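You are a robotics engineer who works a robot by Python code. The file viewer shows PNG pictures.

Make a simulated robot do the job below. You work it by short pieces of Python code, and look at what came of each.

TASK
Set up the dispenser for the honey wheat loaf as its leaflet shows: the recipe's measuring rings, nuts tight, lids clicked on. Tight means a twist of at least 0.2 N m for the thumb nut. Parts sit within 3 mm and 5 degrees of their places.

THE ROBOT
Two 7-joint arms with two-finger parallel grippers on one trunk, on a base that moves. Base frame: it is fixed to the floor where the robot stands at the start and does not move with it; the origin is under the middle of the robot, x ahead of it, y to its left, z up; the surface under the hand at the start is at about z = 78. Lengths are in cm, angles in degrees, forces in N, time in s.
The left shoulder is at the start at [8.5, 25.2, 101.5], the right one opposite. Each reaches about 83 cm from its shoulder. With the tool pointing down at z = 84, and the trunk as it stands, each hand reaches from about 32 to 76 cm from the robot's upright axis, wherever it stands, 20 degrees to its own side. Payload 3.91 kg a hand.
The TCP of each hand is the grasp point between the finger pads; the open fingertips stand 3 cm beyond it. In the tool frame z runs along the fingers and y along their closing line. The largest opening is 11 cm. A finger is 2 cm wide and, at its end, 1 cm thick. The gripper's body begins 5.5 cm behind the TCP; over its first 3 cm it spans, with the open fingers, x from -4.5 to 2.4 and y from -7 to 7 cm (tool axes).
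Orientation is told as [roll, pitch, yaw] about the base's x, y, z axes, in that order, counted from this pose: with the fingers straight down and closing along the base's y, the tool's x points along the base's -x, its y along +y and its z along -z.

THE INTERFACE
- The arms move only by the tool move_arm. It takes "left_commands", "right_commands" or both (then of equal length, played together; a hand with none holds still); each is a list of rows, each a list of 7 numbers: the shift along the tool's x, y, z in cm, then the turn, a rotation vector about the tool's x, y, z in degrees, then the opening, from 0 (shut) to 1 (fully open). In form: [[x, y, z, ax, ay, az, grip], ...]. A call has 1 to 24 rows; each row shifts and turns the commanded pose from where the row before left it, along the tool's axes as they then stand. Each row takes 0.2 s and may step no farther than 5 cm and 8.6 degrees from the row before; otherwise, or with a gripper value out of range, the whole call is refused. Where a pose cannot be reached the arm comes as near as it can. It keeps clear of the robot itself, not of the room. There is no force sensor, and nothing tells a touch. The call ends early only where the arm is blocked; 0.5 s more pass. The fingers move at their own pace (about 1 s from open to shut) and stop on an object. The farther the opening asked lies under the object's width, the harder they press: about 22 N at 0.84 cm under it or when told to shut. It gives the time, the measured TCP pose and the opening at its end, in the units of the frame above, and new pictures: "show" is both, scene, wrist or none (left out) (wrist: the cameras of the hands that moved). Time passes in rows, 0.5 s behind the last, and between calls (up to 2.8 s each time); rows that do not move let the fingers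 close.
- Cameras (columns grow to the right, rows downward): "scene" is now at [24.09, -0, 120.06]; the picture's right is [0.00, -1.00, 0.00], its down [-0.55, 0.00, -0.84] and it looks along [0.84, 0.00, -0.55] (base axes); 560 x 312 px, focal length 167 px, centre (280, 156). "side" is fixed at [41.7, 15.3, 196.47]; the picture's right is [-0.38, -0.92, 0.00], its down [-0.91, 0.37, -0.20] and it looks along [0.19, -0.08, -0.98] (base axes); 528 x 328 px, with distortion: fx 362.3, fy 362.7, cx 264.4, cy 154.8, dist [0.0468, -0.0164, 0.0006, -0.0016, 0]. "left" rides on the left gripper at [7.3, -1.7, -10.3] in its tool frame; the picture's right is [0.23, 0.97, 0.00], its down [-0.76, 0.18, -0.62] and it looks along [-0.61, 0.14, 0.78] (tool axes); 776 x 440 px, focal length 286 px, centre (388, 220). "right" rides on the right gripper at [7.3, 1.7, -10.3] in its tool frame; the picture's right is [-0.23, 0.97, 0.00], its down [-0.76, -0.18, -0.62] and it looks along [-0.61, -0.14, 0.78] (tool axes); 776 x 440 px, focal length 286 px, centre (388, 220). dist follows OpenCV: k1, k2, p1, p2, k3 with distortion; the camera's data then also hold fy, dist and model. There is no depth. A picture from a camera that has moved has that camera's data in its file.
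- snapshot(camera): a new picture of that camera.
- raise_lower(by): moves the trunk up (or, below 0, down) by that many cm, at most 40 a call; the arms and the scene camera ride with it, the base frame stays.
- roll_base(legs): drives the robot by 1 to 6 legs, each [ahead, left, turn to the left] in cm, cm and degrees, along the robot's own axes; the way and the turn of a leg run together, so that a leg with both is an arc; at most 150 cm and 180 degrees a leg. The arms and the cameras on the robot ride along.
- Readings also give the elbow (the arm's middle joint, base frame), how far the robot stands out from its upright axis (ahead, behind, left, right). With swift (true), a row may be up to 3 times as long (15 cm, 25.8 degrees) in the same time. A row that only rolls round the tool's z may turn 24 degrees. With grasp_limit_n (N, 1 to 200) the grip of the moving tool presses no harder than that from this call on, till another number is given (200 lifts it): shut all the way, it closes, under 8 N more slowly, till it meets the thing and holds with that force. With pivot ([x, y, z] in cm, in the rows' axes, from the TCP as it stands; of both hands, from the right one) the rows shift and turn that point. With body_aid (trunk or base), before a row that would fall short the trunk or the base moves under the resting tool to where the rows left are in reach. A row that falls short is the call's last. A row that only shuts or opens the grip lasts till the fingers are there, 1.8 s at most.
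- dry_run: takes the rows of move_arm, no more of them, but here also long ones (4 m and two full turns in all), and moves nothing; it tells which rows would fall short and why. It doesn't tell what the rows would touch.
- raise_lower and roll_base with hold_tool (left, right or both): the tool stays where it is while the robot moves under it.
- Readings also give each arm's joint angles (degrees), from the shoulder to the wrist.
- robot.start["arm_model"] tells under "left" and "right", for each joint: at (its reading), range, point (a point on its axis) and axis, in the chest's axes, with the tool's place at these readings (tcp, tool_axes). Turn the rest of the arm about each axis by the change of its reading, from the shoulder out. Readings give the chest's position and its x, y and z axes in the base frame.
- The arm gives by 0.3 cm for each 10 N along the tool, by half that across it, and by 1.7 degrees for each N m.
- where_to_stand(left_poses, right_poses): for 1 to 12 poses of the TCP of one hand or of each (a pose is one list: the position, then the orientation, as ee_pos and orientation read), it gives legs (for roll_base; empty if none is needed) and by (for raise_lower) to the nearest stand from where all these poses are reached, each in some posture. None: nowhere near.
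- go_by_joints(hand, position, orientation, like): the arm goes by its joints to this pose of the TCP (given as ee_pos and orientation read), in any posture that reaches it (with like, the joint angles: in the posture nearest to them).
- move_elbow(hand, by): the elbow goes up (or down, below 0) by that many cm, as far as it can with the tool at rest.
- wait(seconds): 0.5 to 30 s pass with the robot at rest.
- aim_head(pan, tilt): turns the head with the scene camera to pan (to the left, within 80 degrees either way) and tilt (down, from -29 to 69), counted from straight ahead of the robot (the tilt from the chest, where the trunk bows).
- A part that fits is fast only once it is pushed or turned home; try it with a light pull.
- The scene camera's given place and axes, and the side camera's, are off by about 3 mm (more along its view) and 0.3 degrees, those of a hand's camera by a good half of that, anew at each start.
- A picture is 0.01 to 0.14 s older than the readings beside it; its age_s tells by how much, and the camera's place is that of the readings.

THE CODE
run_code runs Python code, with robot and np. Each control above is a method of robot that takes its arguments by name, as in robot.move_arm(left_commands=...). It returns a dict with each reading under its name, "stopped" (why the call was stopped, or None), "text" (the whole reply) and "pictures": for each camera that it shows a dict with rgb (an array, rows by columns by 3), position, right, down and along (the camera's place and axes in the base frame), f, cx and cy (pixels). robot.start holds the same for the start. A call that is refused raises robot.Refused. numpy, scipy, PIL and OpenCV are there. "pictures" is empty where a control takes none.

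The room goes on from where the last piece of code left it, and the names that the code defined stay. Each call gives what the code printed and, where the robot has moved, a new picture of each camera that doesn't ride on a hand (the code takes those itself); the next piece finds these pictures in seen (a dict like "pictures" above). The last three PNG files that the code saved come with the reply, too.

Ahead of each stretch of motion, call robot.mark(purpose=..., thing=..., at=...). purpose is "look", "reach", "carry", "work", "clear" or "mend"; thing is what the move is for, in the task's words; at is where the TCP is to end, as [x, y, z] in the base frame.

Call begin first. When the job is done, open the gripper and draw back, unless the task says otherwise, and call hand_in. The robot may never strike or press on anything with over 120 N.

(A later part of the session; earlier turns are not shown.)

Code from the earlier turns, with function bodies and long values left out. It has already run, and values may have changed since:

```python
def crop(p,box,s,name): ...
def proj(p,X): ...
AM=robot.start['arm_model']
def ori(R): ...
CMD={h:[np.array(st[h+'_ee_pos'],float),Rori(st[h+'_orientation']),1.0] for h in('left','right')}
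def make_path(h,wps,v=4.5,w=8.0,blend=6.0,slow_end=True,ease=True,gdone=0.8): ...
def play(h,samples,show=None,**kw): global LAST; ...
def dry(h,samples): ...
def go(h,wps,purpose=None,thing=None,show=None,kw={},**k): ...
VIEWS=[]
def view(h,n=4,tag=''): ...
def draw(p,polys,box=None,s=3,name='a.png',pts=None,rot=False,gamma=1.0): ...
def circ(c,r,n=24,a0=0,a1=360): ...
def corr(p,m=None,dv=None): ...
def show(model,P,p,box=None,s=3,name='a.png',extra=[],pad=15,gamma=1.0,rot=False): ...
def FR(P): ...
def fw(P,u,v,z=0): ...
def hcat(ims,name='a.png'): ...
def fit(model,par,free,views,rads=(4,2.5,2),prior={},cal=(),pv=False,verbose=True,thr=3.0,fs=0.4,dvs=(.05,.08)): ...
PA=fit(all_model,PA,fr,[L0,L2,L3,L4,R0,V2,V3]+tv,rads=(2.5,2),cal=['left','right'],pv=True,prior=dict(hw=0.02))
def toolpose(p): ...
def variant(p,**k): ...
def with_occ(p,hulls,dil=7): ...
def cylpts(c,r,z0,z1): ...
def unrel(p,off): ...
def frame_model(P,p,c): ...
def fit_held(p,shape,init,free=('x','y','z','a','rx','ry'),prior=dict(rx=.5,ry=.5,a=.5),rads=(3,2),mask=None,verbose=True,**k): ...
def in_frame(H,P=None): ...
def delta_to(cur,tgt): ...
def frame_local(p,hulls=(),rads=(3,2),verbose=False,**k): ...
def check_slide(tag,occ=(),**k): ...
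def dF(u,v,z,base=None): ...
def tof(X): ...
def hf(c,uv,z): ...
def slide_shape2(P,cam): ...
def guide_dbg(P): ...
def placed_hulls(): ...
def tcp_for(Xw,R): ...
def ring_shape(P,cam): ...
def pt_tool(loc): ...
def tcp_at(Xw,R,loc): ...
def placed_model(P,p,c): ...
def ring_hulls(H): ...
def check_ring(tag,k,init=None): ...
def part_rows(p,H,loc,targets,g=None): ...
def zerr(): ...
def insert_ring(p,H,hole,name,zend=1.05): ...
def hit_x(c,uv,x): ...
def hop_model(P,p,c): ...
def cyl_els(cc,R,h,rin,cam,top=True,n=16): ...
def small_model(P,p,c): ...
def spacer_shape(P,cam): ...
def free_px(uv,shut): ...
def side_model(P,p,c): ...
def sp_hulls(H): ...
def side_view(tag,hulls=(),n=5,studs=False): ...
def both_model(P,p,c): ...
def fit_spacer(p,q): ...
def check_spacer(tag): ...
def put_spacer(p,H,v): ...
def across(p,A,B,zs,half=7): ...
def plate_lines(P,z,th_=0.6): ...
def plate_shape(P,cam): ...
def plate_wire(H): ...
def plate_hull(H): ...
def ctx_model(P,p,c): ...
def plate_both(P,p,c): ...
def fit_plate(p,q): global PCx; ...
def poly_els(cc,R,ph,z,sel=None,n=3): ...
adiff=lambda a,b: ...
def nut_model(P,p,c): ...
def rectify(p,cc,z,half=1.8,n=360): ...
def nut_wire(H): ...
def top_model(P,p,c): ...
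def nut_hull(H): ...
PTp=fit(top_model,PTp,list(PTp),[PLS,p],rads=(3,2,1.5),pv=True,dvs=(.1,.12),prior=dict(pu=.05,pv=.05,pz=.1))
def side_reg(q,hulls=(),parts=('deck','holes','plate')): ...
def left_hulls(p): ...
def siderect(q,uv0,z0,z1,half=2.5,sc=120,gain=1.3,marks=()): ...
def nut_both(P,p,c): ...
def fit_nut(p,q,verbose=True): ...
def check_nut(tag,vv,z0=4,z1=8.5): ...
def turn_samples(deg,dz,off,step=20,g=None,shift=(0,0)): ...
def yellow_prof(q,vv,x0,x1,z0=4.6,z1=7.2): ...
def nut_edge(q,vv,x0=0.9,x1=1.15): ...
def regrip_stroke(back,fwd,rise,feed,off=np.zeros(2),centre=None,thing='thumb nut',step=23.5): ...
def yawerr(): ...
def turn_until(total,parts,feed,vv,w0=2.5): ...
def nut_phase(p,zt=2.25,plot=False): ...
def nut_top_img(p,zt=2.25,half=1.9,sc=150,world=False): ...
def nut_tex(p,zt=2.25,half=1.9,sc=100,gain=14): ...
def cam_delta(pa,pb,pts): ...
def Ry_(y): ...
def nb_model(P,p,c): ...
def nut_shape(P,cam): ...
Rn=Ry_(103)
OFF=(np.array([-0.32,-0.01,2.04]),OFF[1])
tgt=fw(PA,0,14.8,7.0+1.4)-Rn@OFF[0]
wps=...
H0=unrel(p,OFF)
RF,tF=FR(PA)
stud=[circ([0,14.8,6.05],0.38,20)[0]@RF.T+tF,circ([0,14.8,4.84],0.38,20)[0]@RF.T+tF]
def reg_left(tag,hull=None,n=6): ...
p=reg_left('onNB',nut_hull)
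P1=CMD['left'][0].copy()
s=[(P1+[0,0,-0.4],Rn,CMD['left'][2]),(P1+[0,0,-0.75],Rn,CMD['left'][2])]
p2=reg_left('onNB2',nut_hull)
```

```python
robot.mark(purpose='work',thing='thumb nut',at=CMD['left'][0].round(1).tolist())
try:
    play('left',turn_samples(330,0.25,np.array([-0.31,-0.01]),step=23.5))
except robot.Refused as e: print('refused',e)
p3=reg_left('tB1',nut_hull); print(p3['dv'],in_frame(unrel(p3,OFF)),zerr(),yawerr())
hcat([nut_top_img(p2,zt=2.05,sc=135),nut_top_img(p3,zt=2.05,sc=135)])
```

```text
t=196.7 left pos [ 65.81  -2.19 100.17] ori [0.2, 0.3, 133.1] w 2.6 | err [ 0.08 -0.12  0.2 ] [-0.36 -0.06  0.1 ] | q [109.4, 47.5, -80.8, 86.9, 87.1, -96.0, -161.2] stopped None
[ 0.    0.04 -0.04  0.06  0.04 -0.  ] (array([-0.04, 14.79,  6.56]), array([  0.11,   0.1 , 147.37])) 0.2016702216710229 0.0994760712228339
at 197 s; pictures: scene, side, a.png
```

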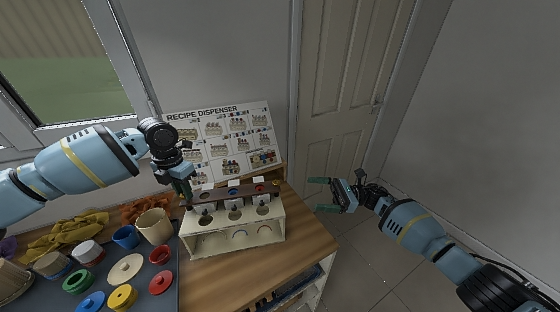

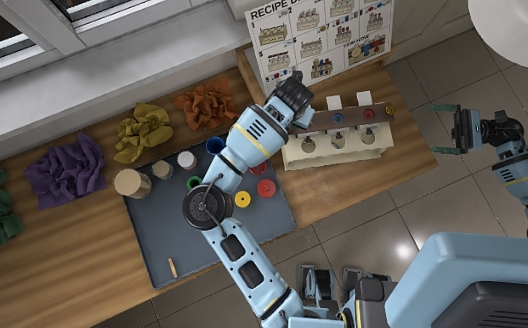

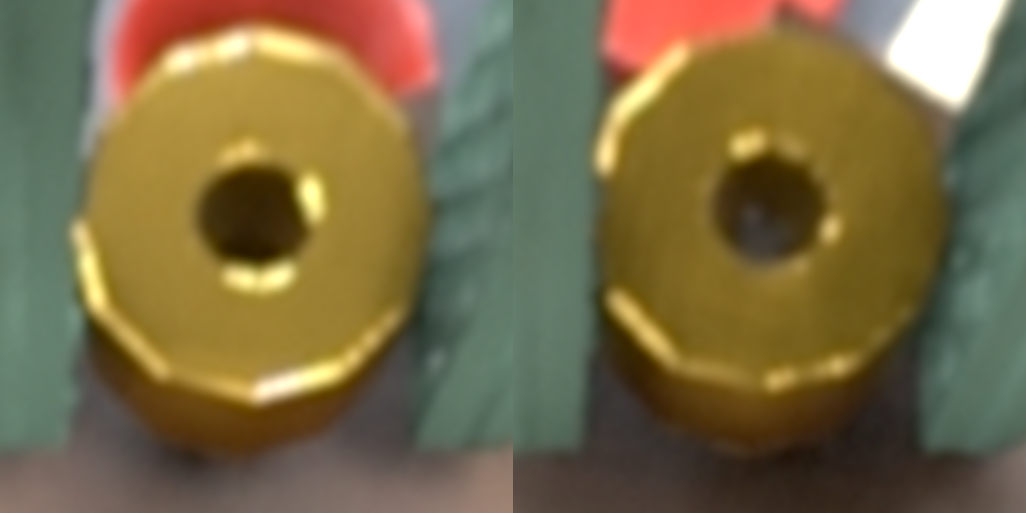

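```python
ims=[nut_top_img(p3,zt=2.1,sc=100)]
for k in range(3):
    regrip_stroke(330,330,0.15,0.15,off=np.array([-0.31,-0.01]) if k==0 else np.zeros(2))
    pk=reg_left('tB%d'%(k+2),nut_hull); print(pk['dv'],'tcp',tof(toolpose(pk)[0]),zerr(),yawerr()); ims.append(nut_top_img(pk,zt=2.1,sc=100))
    if abs(pk['dv'][:2]).max()>0.35 or yawerr()>0.6: break
hcat(ims)
```

```text
t=201.0 left pos [ 65.51  -1.87 100.03] ori [0.0, 0.0, 102.9] w 2.6 | err [-0.02 -0.03 -0.09] [ 0.   0.  -0.1] | q [106.4, 47.6, -76.3, 87.6, 85.0, -98.3, 168.6] stopped None
t=204.4 left pos [65.42 -1.96 99.91] ori [0.0, -0.2, 132.7] w 2.6 | err [-0.11 -0.12 -0.06] [ 0.15  0.14 -0.3 ] | q [108.7, 47.8, -81.3, 87.2, 87.0, -95.7, -161.5] stopped None
[ 0.07 -0.01 -0.02  0.03  0.06 -0.01] tcp [-0.08 14.8   8.41] -0.05832977832898223 -0.29999969538229065
t=208.7 left pos [ 65.61  -1.92 100.16] ori [0.2, -0.1, 102.9] w 2.57 | err [ 0.08 -0.08  0.04] [ 0.05  0.22 -0.1 ] | q [104.8, 47.2, -74.7, 87.1, 84.1, -99.1, 168.3] stopped None
t=212.1 left pos [65.55 -2.   99.98] ori [0.0, 0.0, 132.8] w 2.53 | err [ 0.02 -0.16  0.01] [ 0.   0.  -0.2] | q [108.7, 47.8, -81.2, 87.3, 87.0, -95.6, -161.5] stopped None
[0.16 0.1  0.04 0.03 0.08 0.08] tcp [-0.07 14.81  8.46] 0.01167022167102516 -0.20000000000003093
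t=216.8 left pos [ 65.63  -1.87 100.05] ori [0.0, -0.1, 103.0] w 2.52 | err [ 0.1  -0.03 -0.07] [ 0.1   0.02 -0.  ] | q [105.1, 47.4, -75.2, 87.3, 84.3, -98.8, 168.5] stopped None
t=220.2 left pos [65.47 -1.95 99.9 ] ori [0.1, 0.1, 132.9] w 2.52 | err [-0.06 -0.11 -0.07] [-0.14  0.01 -0.1 ] | q [108.9, 48.1, -80.9, 87.6, 87.1, -95.8, -161.3] stopped None
[-0.01  0.06 -0.12  0.05  0.05 -0.02] tcp [-0.12 14.84  8.38] -0.06832977832897313 -0.10008721569308363
at 220 s; pictures: scene, side, a.png
```

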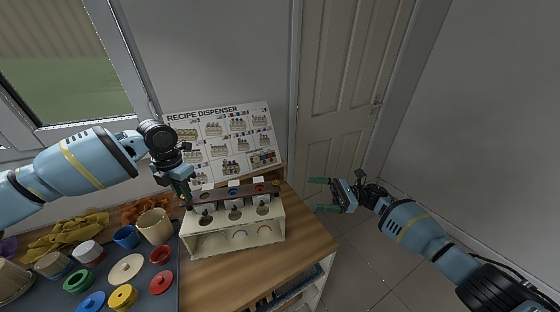

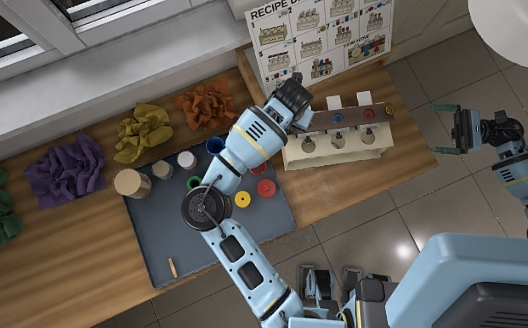

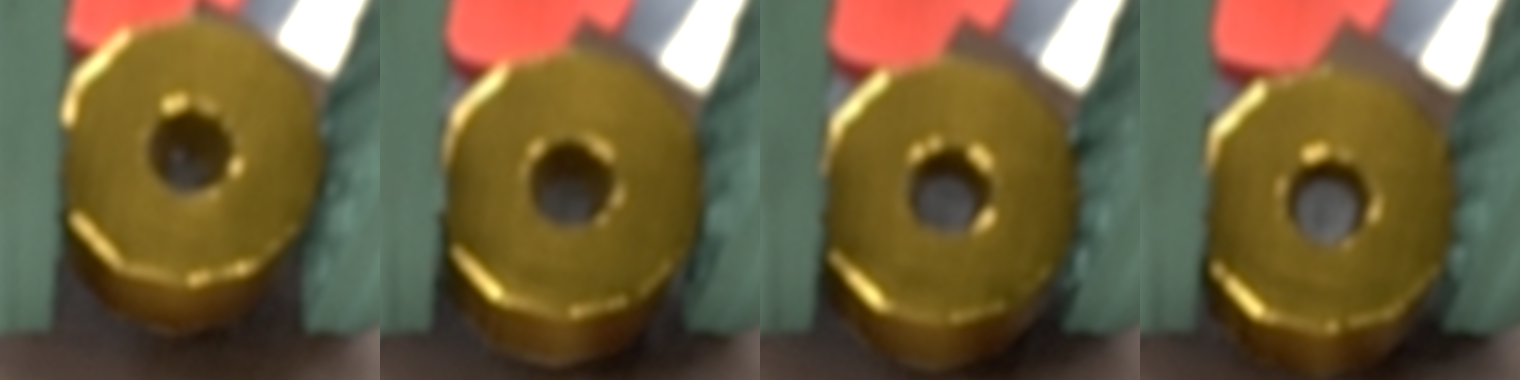

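```python
regrip_stroke(330,0,0.0,0)
pk0=view('left',6,'tB5a')
play('left',turn_samples(225,-0.06,np.zeros(2),step=23.5))
pk=reg_left('tB5',nut_hull); print(pk['dv'],'tcp',tof(toolpose(pk)[0]),zerr(),yawerr())
hcat([nut_top_img(pk0,zt=2.15,sc=150),nut_top_img(pk,zt=2.15,sc=150)])
```

```text
t=224.8 left pos [ 65.57  -1.92 100.03] ori [-0.1, -0.2, 102.9] w 2.55 | err [ 0.04 -0.08  0.06] [ 0.22 -0.05 -0.1 ] | q [105.2, 47.4, -75.8, 87.4, 84.3, -98.5, 168.5] stopped None
t=227.4 left pos [65.67 -1.89 99.94] ori [0.0, 0.0, -121.9] w 2.54 | err [ 0.14 -0.05  0.03] [0.  0.  0.1] | q [108.4, 47.8, -80.3, 87.3, 86.5, -96.2, -56.3] stopped None
[-0.05 -0.04 -0.15  0.07 -0.04  0.05] tcp [ 0.06 14.92  8.41] 0.03167022167102118 0.10000000000000561
at 227 s; pictures: scene, side, a.png
```

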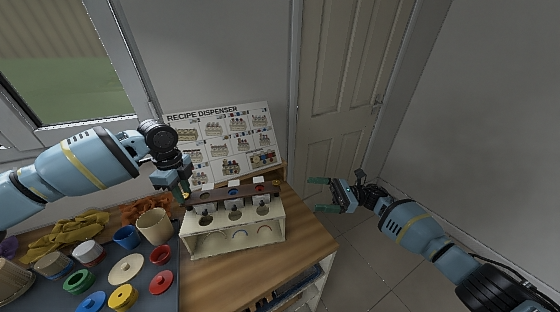

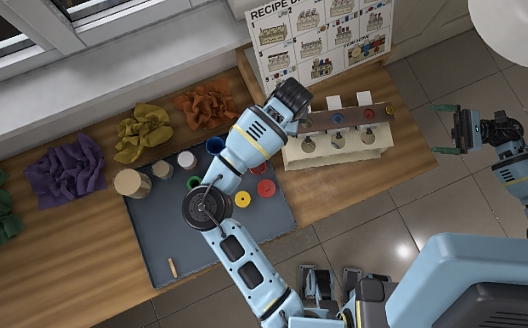

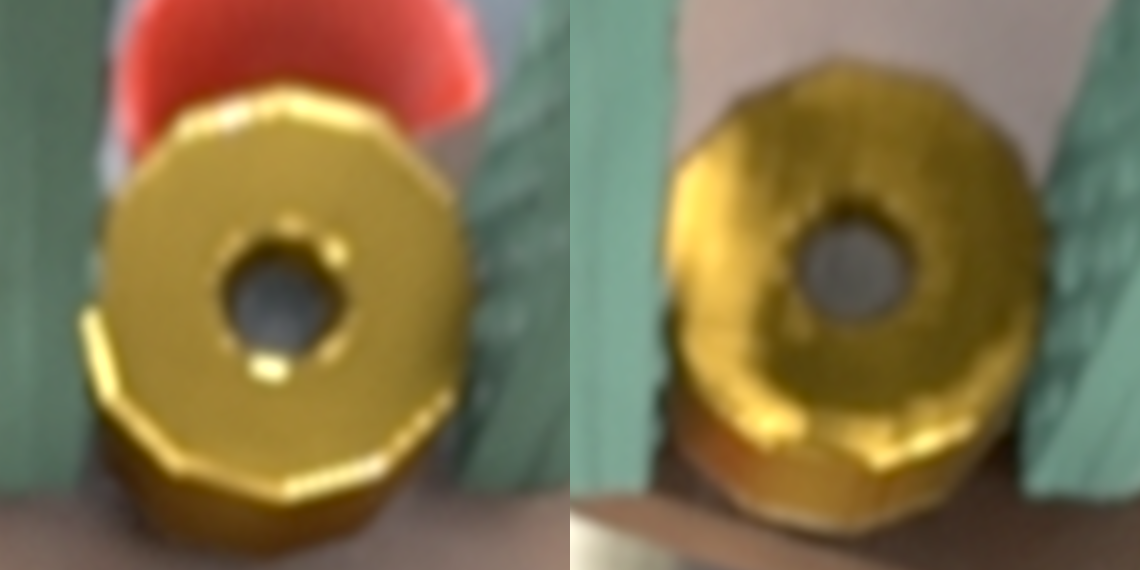

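```python
play('left',turn_samples(45,0,np.zeros(2),step=23.5))
pk2=reg_left('tB6',nut_hull); print(pk2['dv'],'tcp',tof(toolpose(pk2)[0]),zerr(),yawerr())
hcat([nut_top_img(pk,zt=2.15,sc=150),nut_top_img(pk2,zt=2.15,sc=150)])
```

```text
t=228.3 left pos [65.51 -2.05 99.99] ori [0.1, 0.2, -166.9] w 2.62 | err [-0.02 -0.21  0.08] [-0.05 -0.22  0.1 ] | q [108.5, 48.0, -80.8, 87.7, 86.6, -95.7, -101.0] stopped None
[ 0.05  0.06 -0.01 -0.01 -0.02  0.02] tcp [-0.08 14.74  8.3 ] 0.08167022167101834 0.09982534015093984
at 228 s; pictures: scene, side, a.png
```

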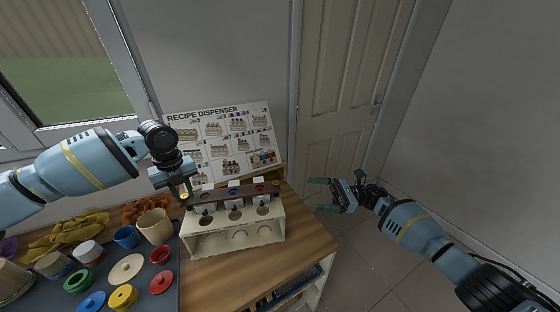

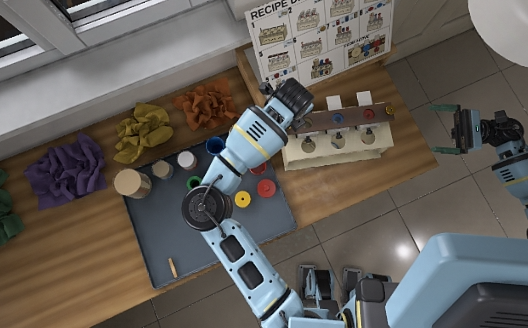

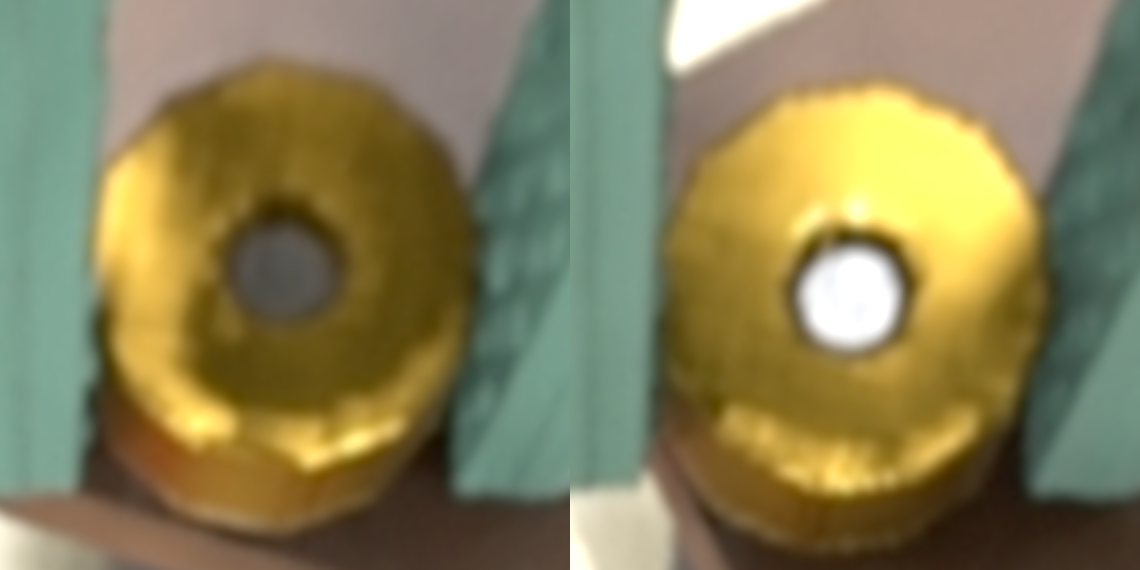

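```python
play('left',turn_samples(53,0,np.zeros(2),step=23.5))
pk3=reg_left('tB7',nut_hull); print(pk3['dv'],'tcp',tof(toolpose(pk3)[0]),zerr(),yawerr())
hcat([nut_top_img(pk2,zt=2.1,sc=150),nut_top_img(pk3,zt=2.1,sc=150)])
```

```text
t=229.4 left pos [65.55 -1.88 99.86] ori [0.0, -0.2, 139.6] w 2.51 | err [ 0.02 -0.04 -0.05] [ 0.13  0.15 -0.4 ] | q [108.4, 47.8, -80.9, 87.3, 86.8, -95.8, -154.6] stopped None
[-0.02  0.12  0.02  0.05 -0.02  0.02] tcp [-0.1  14.8   8.34] -0.04832977832897711 -0.3999995938427219
at 229 s; pictures: scene, side, a.png
```

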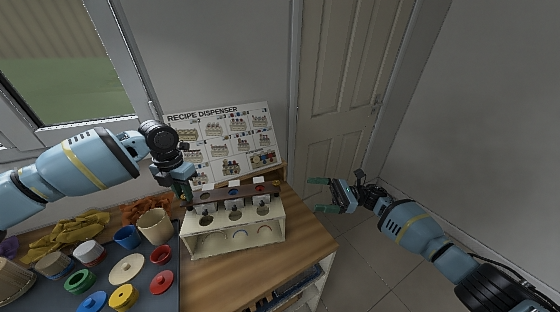

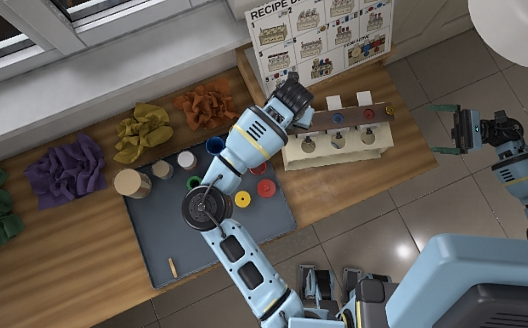

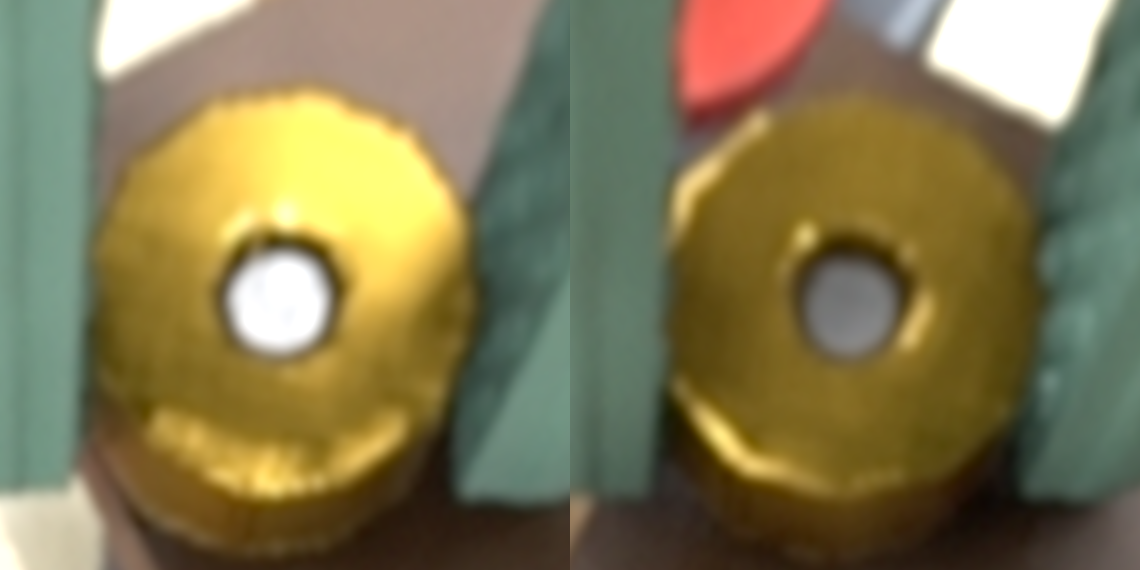

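```python
VW={v['tag']:v for v in VIEWS}
out=[]
for t,v in VW.items():
    if v.get('hand')!='left': continue
    c=corr(v); X=np.array([[70.3,29.5,83],[70.3,37.6,83],[69.3,47,84]])
    d=(X-c['position'])@c['along']
    if (d<=1).any(): continue
    uv=proj(c,X); ok=(uv[:,0]>10)&(uv[:,0]<766)&(uv[:,1]>10)&(uv[:,1]<290)
    if ok.any(): out.append(t); print(t,c['position'].round(1),uv.round().tolist(),np.linalg.norm(X-c['position'],axis=1).round())
```

```text
start2 [ 28.6  22.4 124.9] [[376.0, 253.0], [413.0, 259.0], [458.0, 267.0]] [60. 61. 63.]
frame0 [ 37.8   2.8 124.9] [[586.0, 183.0], [639.0, 173.0], [712.0, 158.0]] [59. 63. 68.]
tray1 [ 39.4  32.1 108. ] [[315.0, 276.0], [375.0, 285.0], [443.0, 296.0]] [40. 40. 41.]
hovCream [ 57.7  -7.7 112.5] [[727.0, 153.0], [801.0, 151.0], [910.0, 143.0]] [49. 55. 63.]
preSpA [49.9 44.2 94.8] [[148.0, 202.0], [261.0, 220.0], [380.0, 245.0]] [28. 24. 22.]
gripSpA [51.  44.  90.8] [[109.0, 243.0], [243.0, 262.0], [381.0, 290.0]] [25. 22. 20.]
gripSpB [51.3 48.2 90.8] [[33.0, 226.0], [176.0, 248.0], [319.0, 278.0]] [28. 23. 19.]
hovSp1 [ 55.2  -0.9 110.1] [[756.0, 76.0], [857.0, 77.0], [1014.0, 72.0]] [43. 49. 56.]
preNutA [55.3 34.5 94.5] [[253.0, 275.0], [382.0, 293.0], [527.0, 316.0]] [20. 19. 22.]
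gripNutA [56.  32.7 91.9] [[192.0, 286.0], [347.0, 327.0], [493.0, 373.0]] [17. 18. 21.]
hovNB [ 55.1  39.7 103.9] [[230.0, 183.0], [326.0, 201.0], [432.0, 218.0]] [28. 26. 26.]
hovNB2 [ 68.8  -8.9 112.1] [[272.0, 275.0], [262.0, 303.0], [256.0, 336.0]] [48. 55. 63.]
onNB [ 68.7  -8.8 110.5] [[268.0, 283.0], [258.0, 312.0], [253.0, 345.0]] [47. 54. 62.]
onNB2 [ 68.7  -8.7 110.5] [[268.0, 285.0], [258.0, 313.0], [252.0, 347.0]] [47. 54. 62.]
tB1 [ 71.8  -6.2 110.2] [[149.0, 218.0], [115.0, 245.0], [84.0, 282.0]] [45. 52. 59.]
tB2 [ 71.6  -6.  110. ] [[149.0, 216.0], [116.0, 243.0], [85.0, 280.0]] [45. 51. 59.]
tB3 [ 71.6  -6.  110. ] [[148.0, 217.0], [115.0, 244.0], [84.0, 281.0]] [45. 51. 59.]
tB4 [ 71.6  -5.9 110. ] [[147.0, 216.0], [114.0, 244.0], [82.0, 281.0]] [45. 51. 59.]
tB5a [ 68.9  -8.5 109.9] [[267.0, 283.0], [257.0, 312.0], [251.0, 346.0]] [47. 53. 61.]
tB7 [ 72.   -5.2 109.9] [[119.0, 191.0], [77.0, 218.0], [37.0, 254.0]] [44. 51. 58.]
at 229 s; pictures: none, as the robot has not moved
```

```python
crop(VW['preSpA'],(70,120,480,330),3.4,'a.png')
crop(VW['gripSpA'],(30,150,480,340),3.2,'b.png')
crop(VW['tray1'],(270,230,500,340),6,'c.png')
```

```text
at 229 s; pictures: a.png, b.png, c.png
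```

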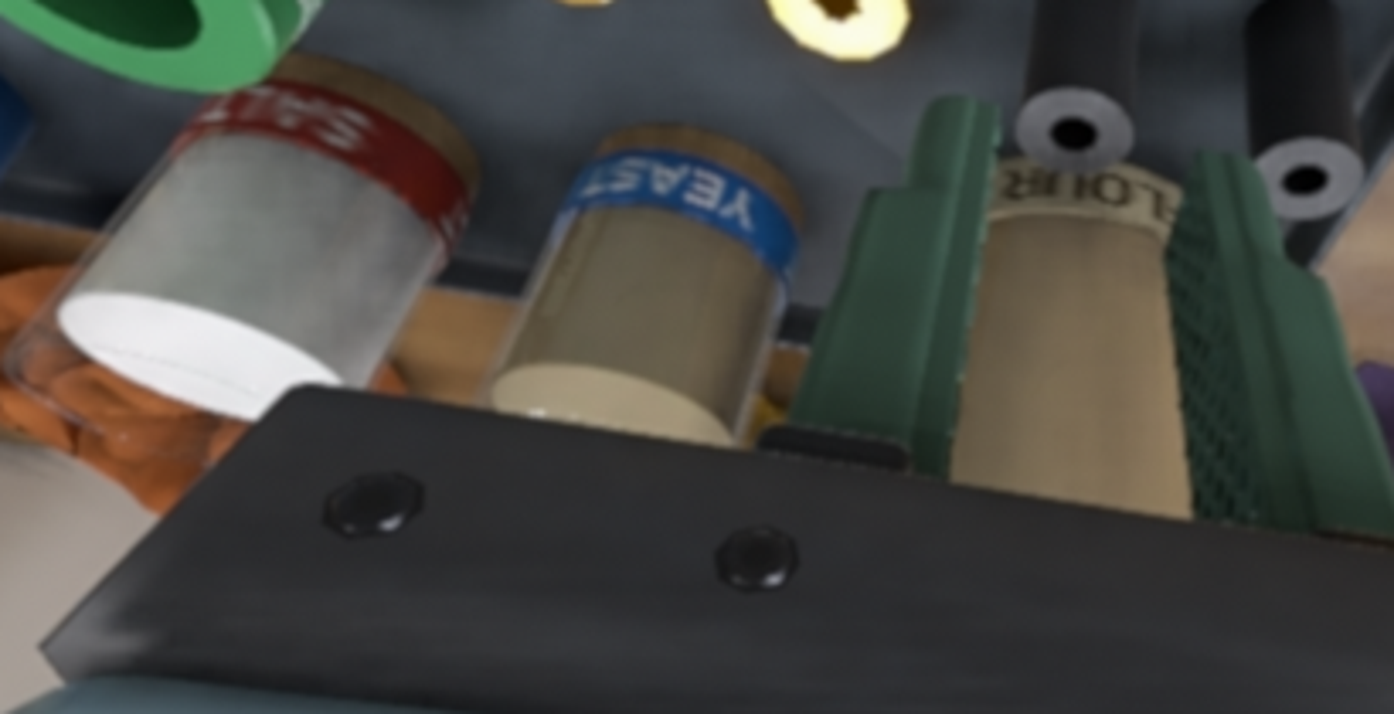

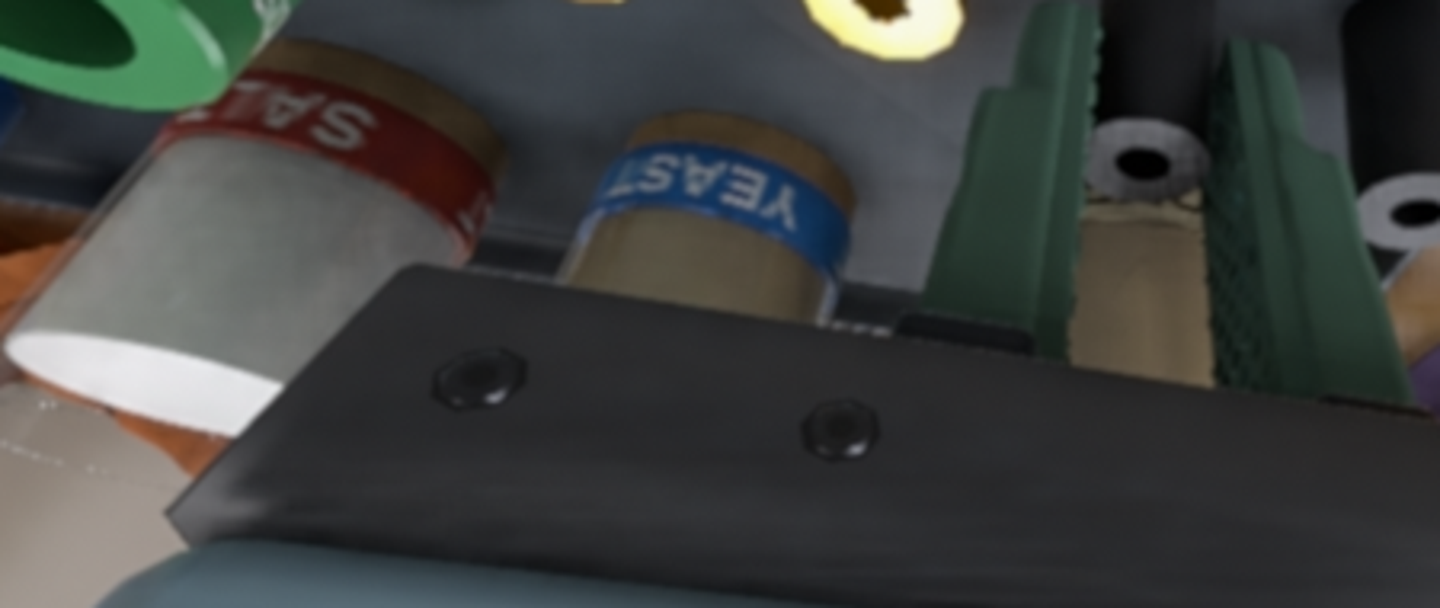

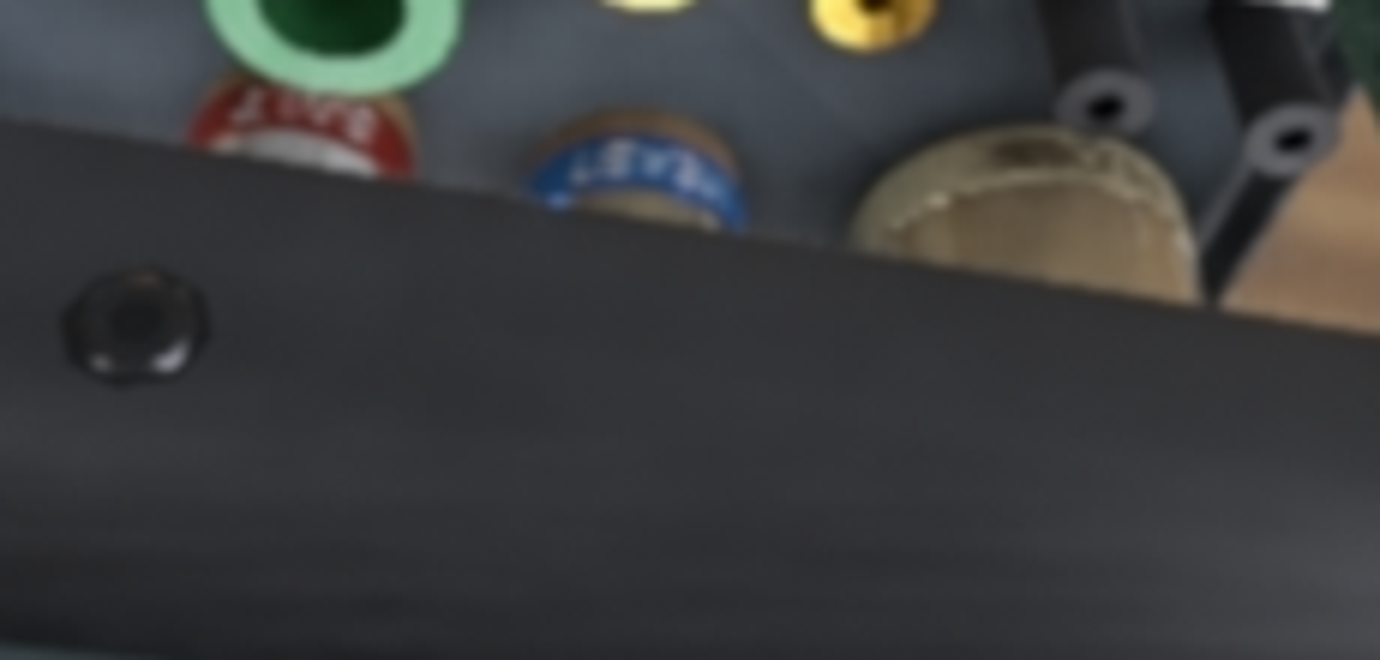

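```python
crop(VW['leaflet'],(0,0,776,440),2,'a.png')
crop(VW['nutAfree'],(440,0,776,170),4.5,'b.png')
```

```text
at 229 s; pictures: a.png, b.png
```

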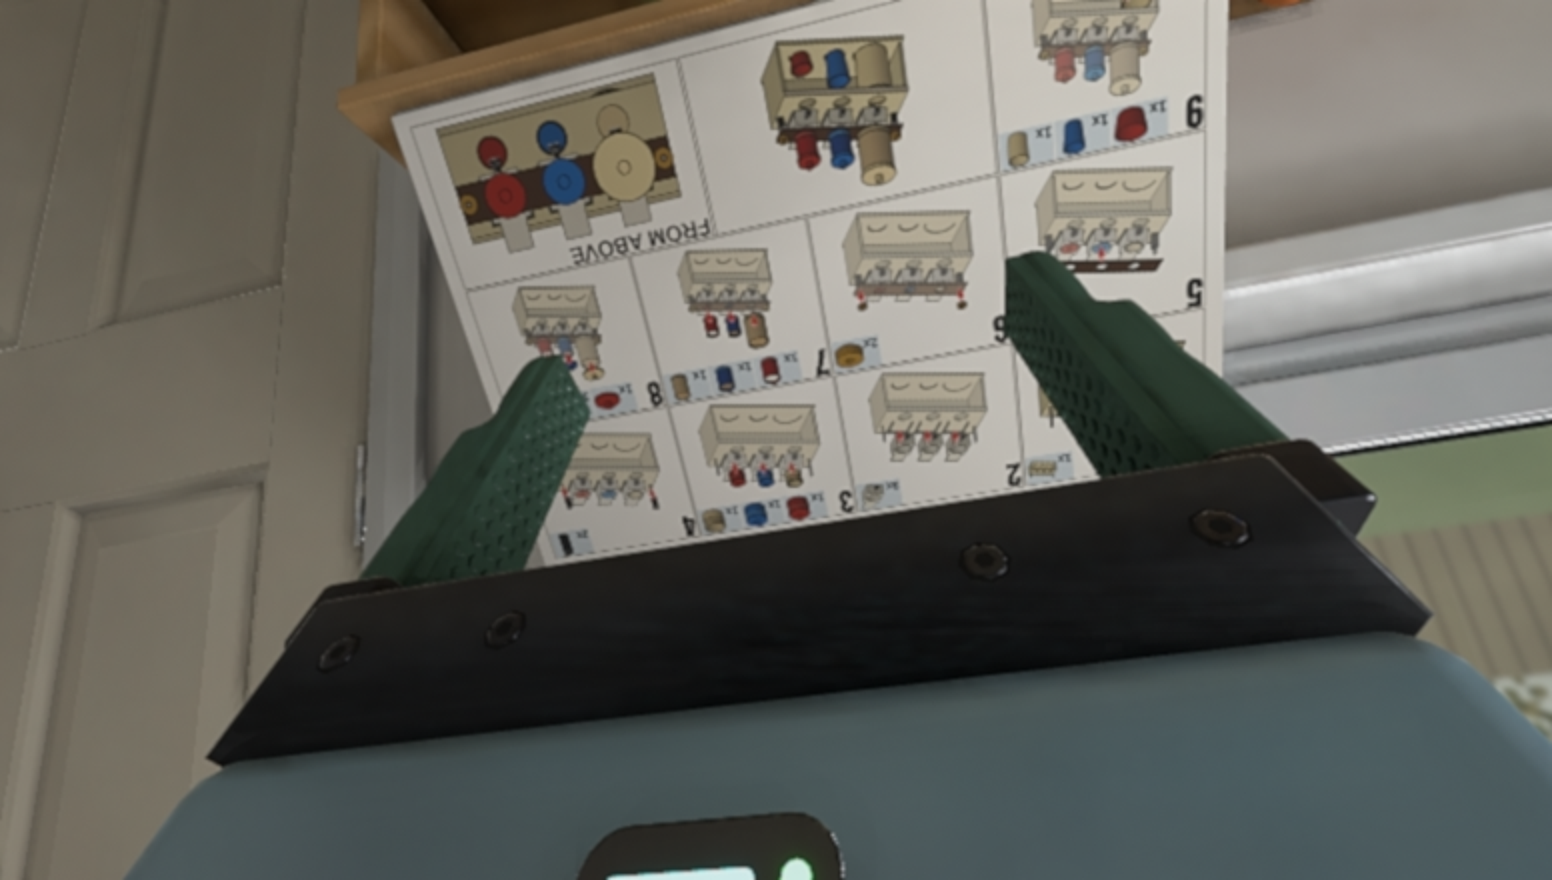

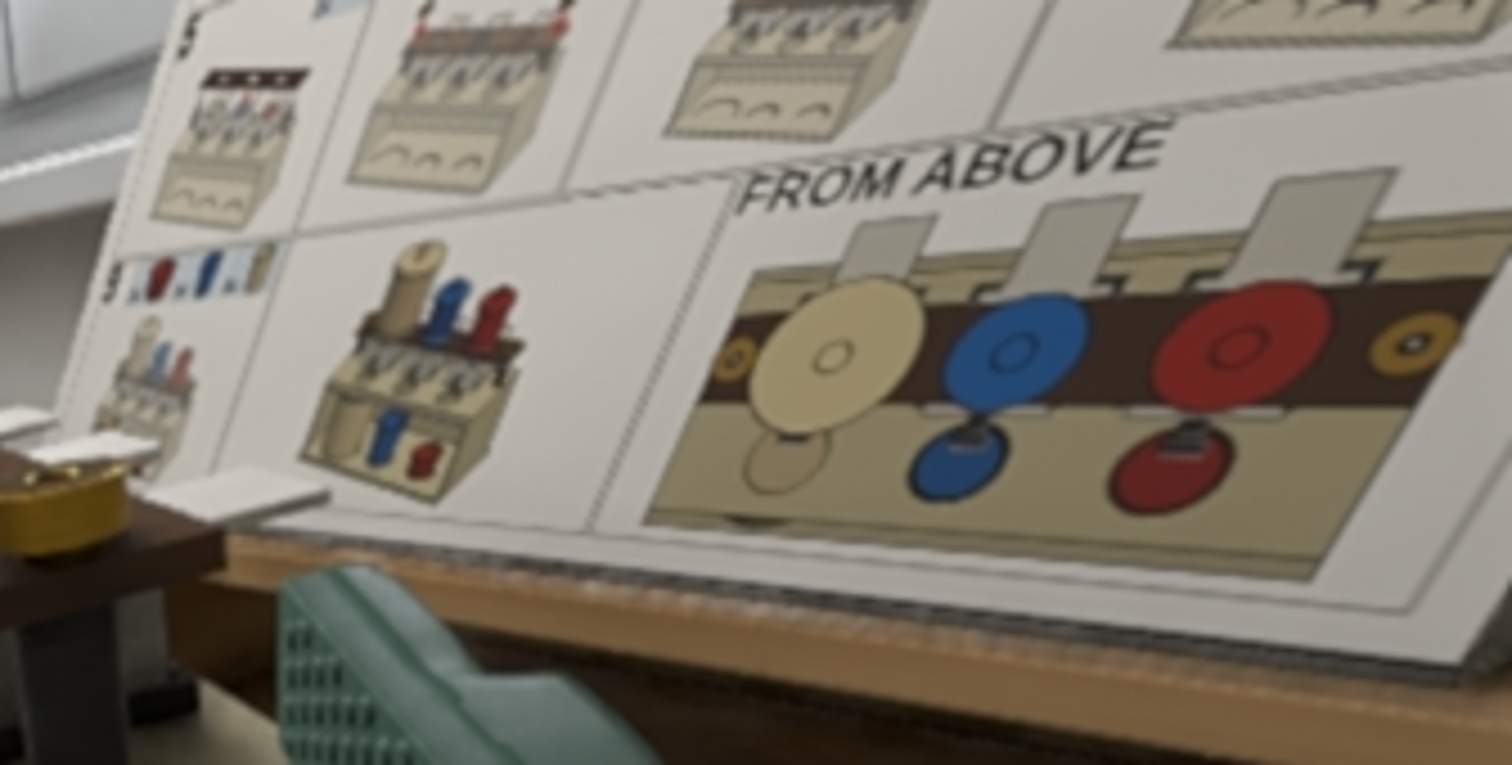

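```python
def hop_model(P,p,c):
    cam=c['position']; cc=np.array([P['x'],P['y']]); a=np.degrees(np.arctan2(cam[1]-cc[1],cam[0]-cc[0])); E=p['parts']; e=[]
    if 'b0' in E: e+=[circ([*cc,P['zb0']],P['R'],16,a-65,a+65)]
    if 'b1' in E: e+=[circ([*cc,P['zb1']],P['R'],16,a-60,a+60)]
    if 'h' in E: e+=[circ([*cc,78.45],P['Rh'],14,a-55,a+55)]
    if 'c' in E: e+=[circ([*cc,P['zc']],P['Rc'],36)]
    if 'cn' in E: e+=[circ([*cc,P['zc']],P['Rc'],16,a-80,a+80)]
    return e
def V_(t,parts,hulls=()):
    v=variant(VW[t],parts=parts); 
    if 'mask' in v: v.pop('mask')
    dv=v.get('dv'); return with_occ(v,hulls,5)
HP={}
init=dict(x=70.26,y=29.54,R=2.75,zb0=79.6,zb1=80.9,zc=85.1,Rc=2.5,Rh=2.6)
vs=[V_('preSpA',('b0','b1','h','c')),V_('gripSpA',('b0','b1','h','c')),V_('hovNB',('b0','b1','c')),V_('preNutA',('b0','b1','h','cn'))]
hcat([show(hop_model,init,v,None,3,None,gamma=0.8).resize((380,380)) for v in vs],'a.png')
Pr=fit(hop_model,init,['x','y','R','zb0','zb1','zc','Rc','Rh'],vs,rads=(4,3,2),pv=True,dvs=(.06,.1))
hcat([show(hop_model,Pr,v,None,3,None,gamma=0.8).resize((380,380)) for v in vs],'b.png')
```

```text
x=70.31(0.07) y=29.68(0.06) R=2.56(0.03) zb0=79.38(0.05) zb1=81.01(0.05) zc=85.15(0.04) Rc=2.51(0.01) Rh=2.54(0.07)
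  res [('preSpA', 64, 0.17), ('gripSpA', 59, 0.26), ('hovNB', 68, 0.14), ('preNutA', 12, 1.19)]
  dv [[0.03, -0.08, 0.01, 0.09, 0.05, 0.09], [-0.01, 0.06, 0.01, -0.02, 0.01, -0.03], [-0.0, -0.08, -0.04, 0.1, -0.03, 0.05], [-0.01, 0.11, -0.0, -0.09, -0.02, -0.04]]
at 229 s; pictures: a.png, b.png
```

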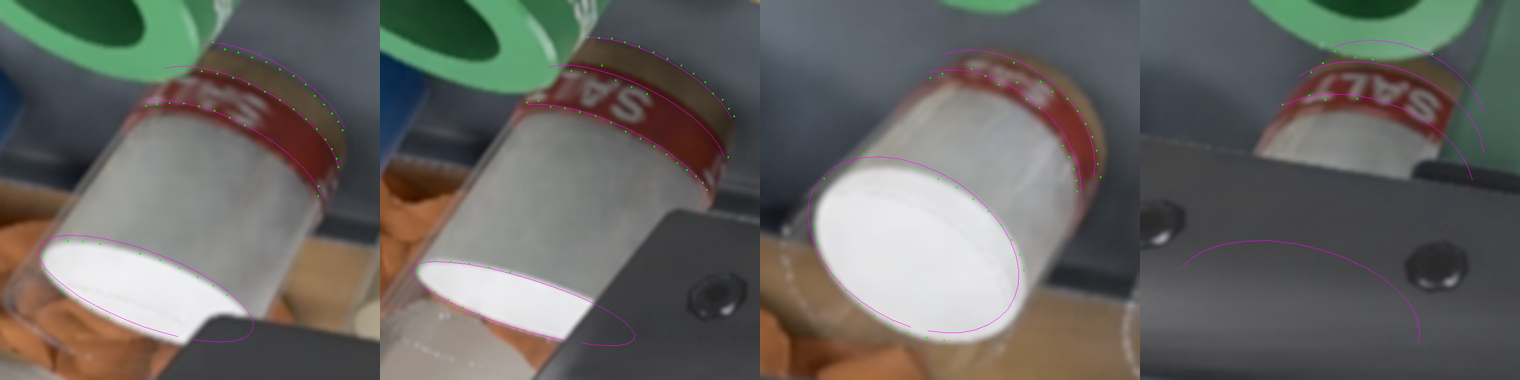

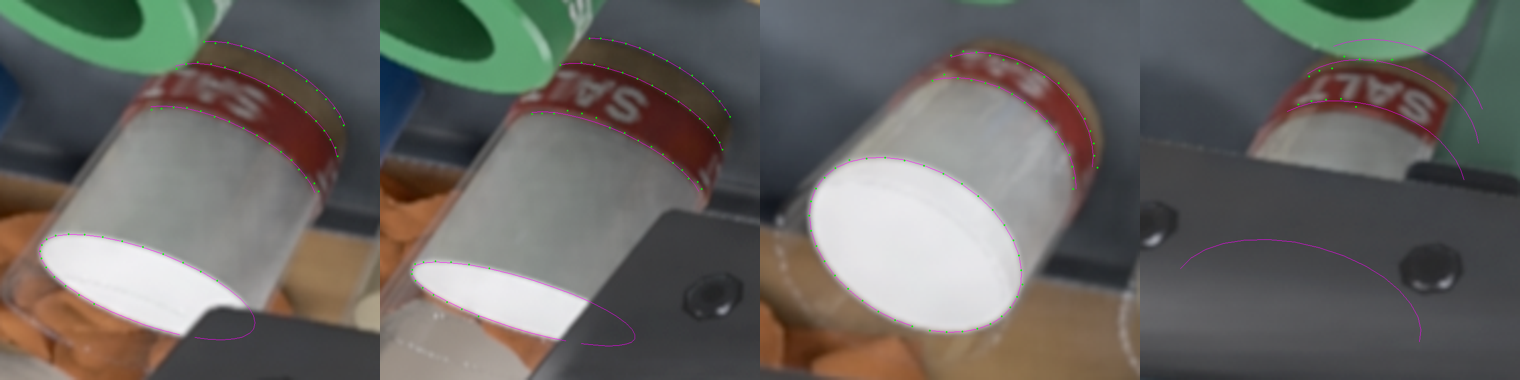

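```python
HP['red']=Pr
sp_h=[cylpts([0,0],1.2,0,1)]
vs=[V_('preSpA',('b0','b1','h','c')),V_('gripSpA',('b0','b1','h')),V_('gripSpB',('b0','b1','h')),V_('hovNB',('c',)),V_('preNutA',('b0','b1','h'))]
Pb=fit(hop_model,{**Pr,'x':70.35,'y':37.7},['x','y','zb0','zb1','zc'],vs,rads=(3,2),pv=True,dvs=(.06,.1)); HP['blue']=Pb
ims=[show(hop_model,Pb,v,None,3,None,gamma=0.8) for v in vs]
hcat([i.resize((int(i.width*300/i.height),300)) for i in ims[:4]],'a.png')
ims=[]
for t,box in (('hovNB',(165,125,295,235)),('preSpA',(60,150,200,270)),('gripSpA',(0,210,160,320))):
    c=corr(VW[t]); ims.append(draw(c,[circ([Pr['x'],Pr['y'],z],2.7,60)[0] for z in (86.35,)],box,500/(box[2]-box[0]),None,gamma=0.9))
hcat(ims,'b.png')
```

```text
x=70.38(0.05) y=37.59(0.03) zb0=79.37(0.01) zb1=81.05(0.01) zc=85.19(0.03)
  res [('preSpA', 50, 0.16), ('gripSpA', 42, 0.19), ('gripSpB', 42, 0.14), ('hovNB', 9, 0.15), ('preNutA', 42, 0.36)]
  dv [[0.03, -0.04, -0.0, 0.04, 0.04, 0.04], [-0.01, 0.09, 0.01, -0.09, -0.01, -0.04], [-0.02, 0.02, -0.02, -0.01, -0.03, -0.01], [-0.05, -0.01, -0.01, 0.01, -0.06, 0.0], [0.05, -0.03, 0.01, 0.01, 0.05, -0.01]]
at 229 s; pictures: a.png, b.png
```

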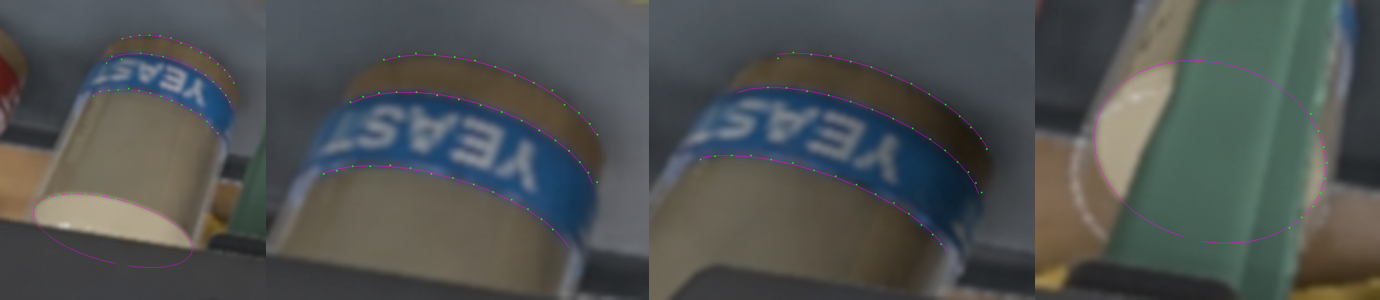

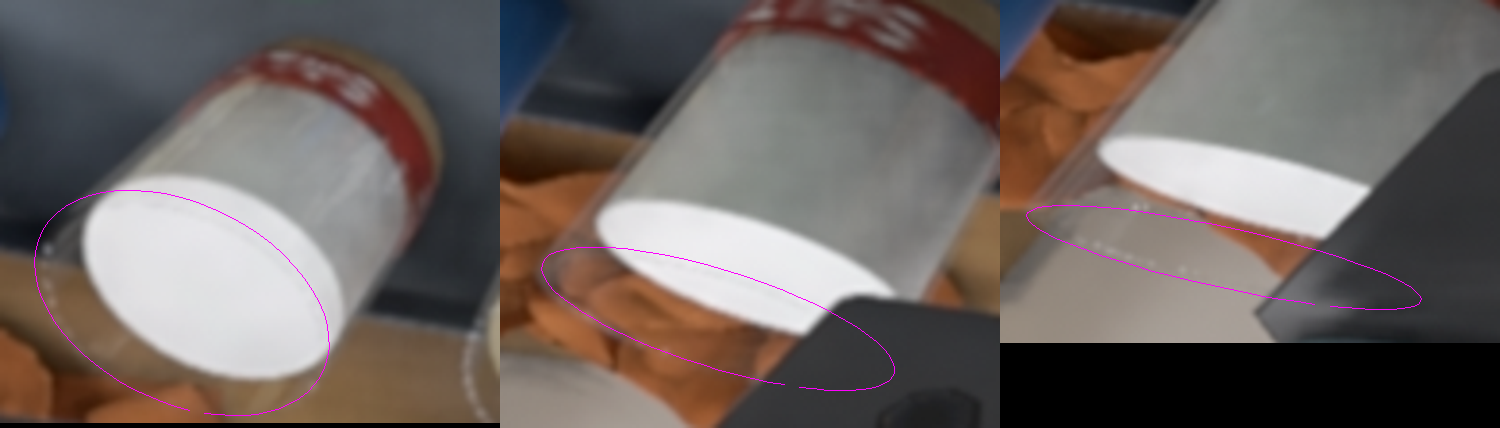

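```python
print(AM['left']['range'])
P0_,Rc_,g_=CMD['left']; y0=ori(Rc_)[2]; print(y0)
hr=np.array([Pr['x'],Pr['y'],0.])
CMD_save=[P0_.copy(),Rc_.copy(),g_]
CMD['left'][2]=3.5/11
wps=[(P0_+[0,0,4.2],Ry_(y0+6),4.0/11),(np.array([67,8,104.5]),Ry_(205),5.5/11),(np.array([69.5,23,100]),Ry_(275),6.3/11),(hr+[0,0,92.0],Ry_(315),6.3/11)]
s=[(P0_,Rc_,3.5/11)]+make_path('left',wps,w=8.45,v=4.5,blend=[2,6,6])
CMD['left']=CMD_save
dry('left',s)
for x in s: print(x[0].round(1),round(ori(x[1])[2]),round(x[2]*11,1))
```

```text
[[-66.0, 170.0], [-23.0, 147.0], [-147.0, 147.0], [2.0, 144.0], [-164.0, 164.0], [-115.0, 115.0], [-172.0, 172.0]]
140.00000000000003
24 rows; every row is in reach
[65.5 -1.8 99.9] 140 3.5
[ 65.5  -1.8 102.3] 143 3.8
[ 65.7  -0.8 104. ] 151 4.1
[ 65.9   0.4 104.2] 160 4.3
[ 66.1   1.8 104.3] 168 4.6
[ 66.3   3.1 104.3] 176 4.8
[ 66.5   4.5 104.3] -176 5.0
[ 66.7   5.9 104.3] -168 5.2
[ 66.9   7.3 104.1] -160 5.4
[ 67.2   8.9 103.9] -152 5.5
[ 67.4  10.5 103.6] -144 5.6
[ 67.7  12.2 103.2] -135 5.7
[ 68.   14.  102.7] -127 5.8
[ 68.3  15.7 102.2] -119 5.9
[ 68.6  17.4 101.7] -111 6.0
[ 68.8  19.1 101.1] -103 6.1
[ 69.1  20.7 100.4] -95 6.2
[69.3 22.2 99.6] -87 6.3
[69.6 23.8 98.4] -78 6.3
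[69.8 25.4 97. ] -70 6.3
[70.  26.8 95.4] -62 6.3
[70.1 28.2 93.8] -54 6.3
[70.3 29.2 92.6] -48 6.3
[70.3 29.7 92. ] -45 6.3
at 229 s; pictures: scene, side
```

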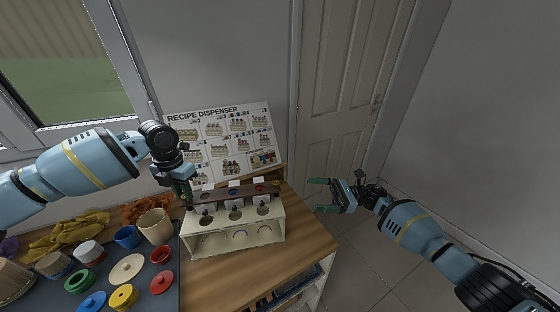

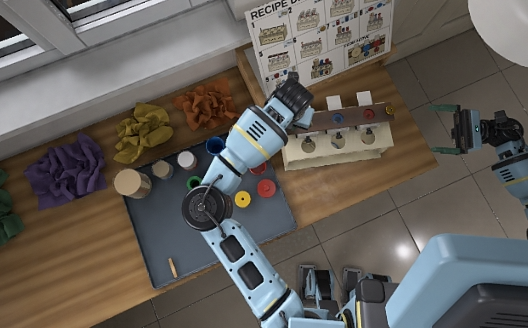

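```python
robot.mark(purpose='reach',thing='red hopper',at=s[-1][0].round(1).tolist()); play('left',s)
ph=view('left',6,'preRedH'); crop(ph,(0,0,776,440),1.8,'a.png')
qn=side_reg(view('right',6,'nutBfree'),()); print(qn['dv']); hcat([siderect(qn,(0,-14.8),4,7.5,sc=120),siderect(qn,(0,14.8),4,7.5,sc=120)],'b.png')
```

```text
t=235.1 left pos [70.57 29.55 92.1 ] ori [0.0, 0.0, -45.5] w 6.31 | err [ 0.26 -0.13  0.1 ] [ 0.   0.  -0.5] | q [97.2, 76.8, -81.4, 74.3, 88.5, -82.7, -21.5] stopped None
[-0.14  0.09  0.05 -0.06  0.03 -0.02]
at 235 s; pictures: scene, side, a.png, b.png
```

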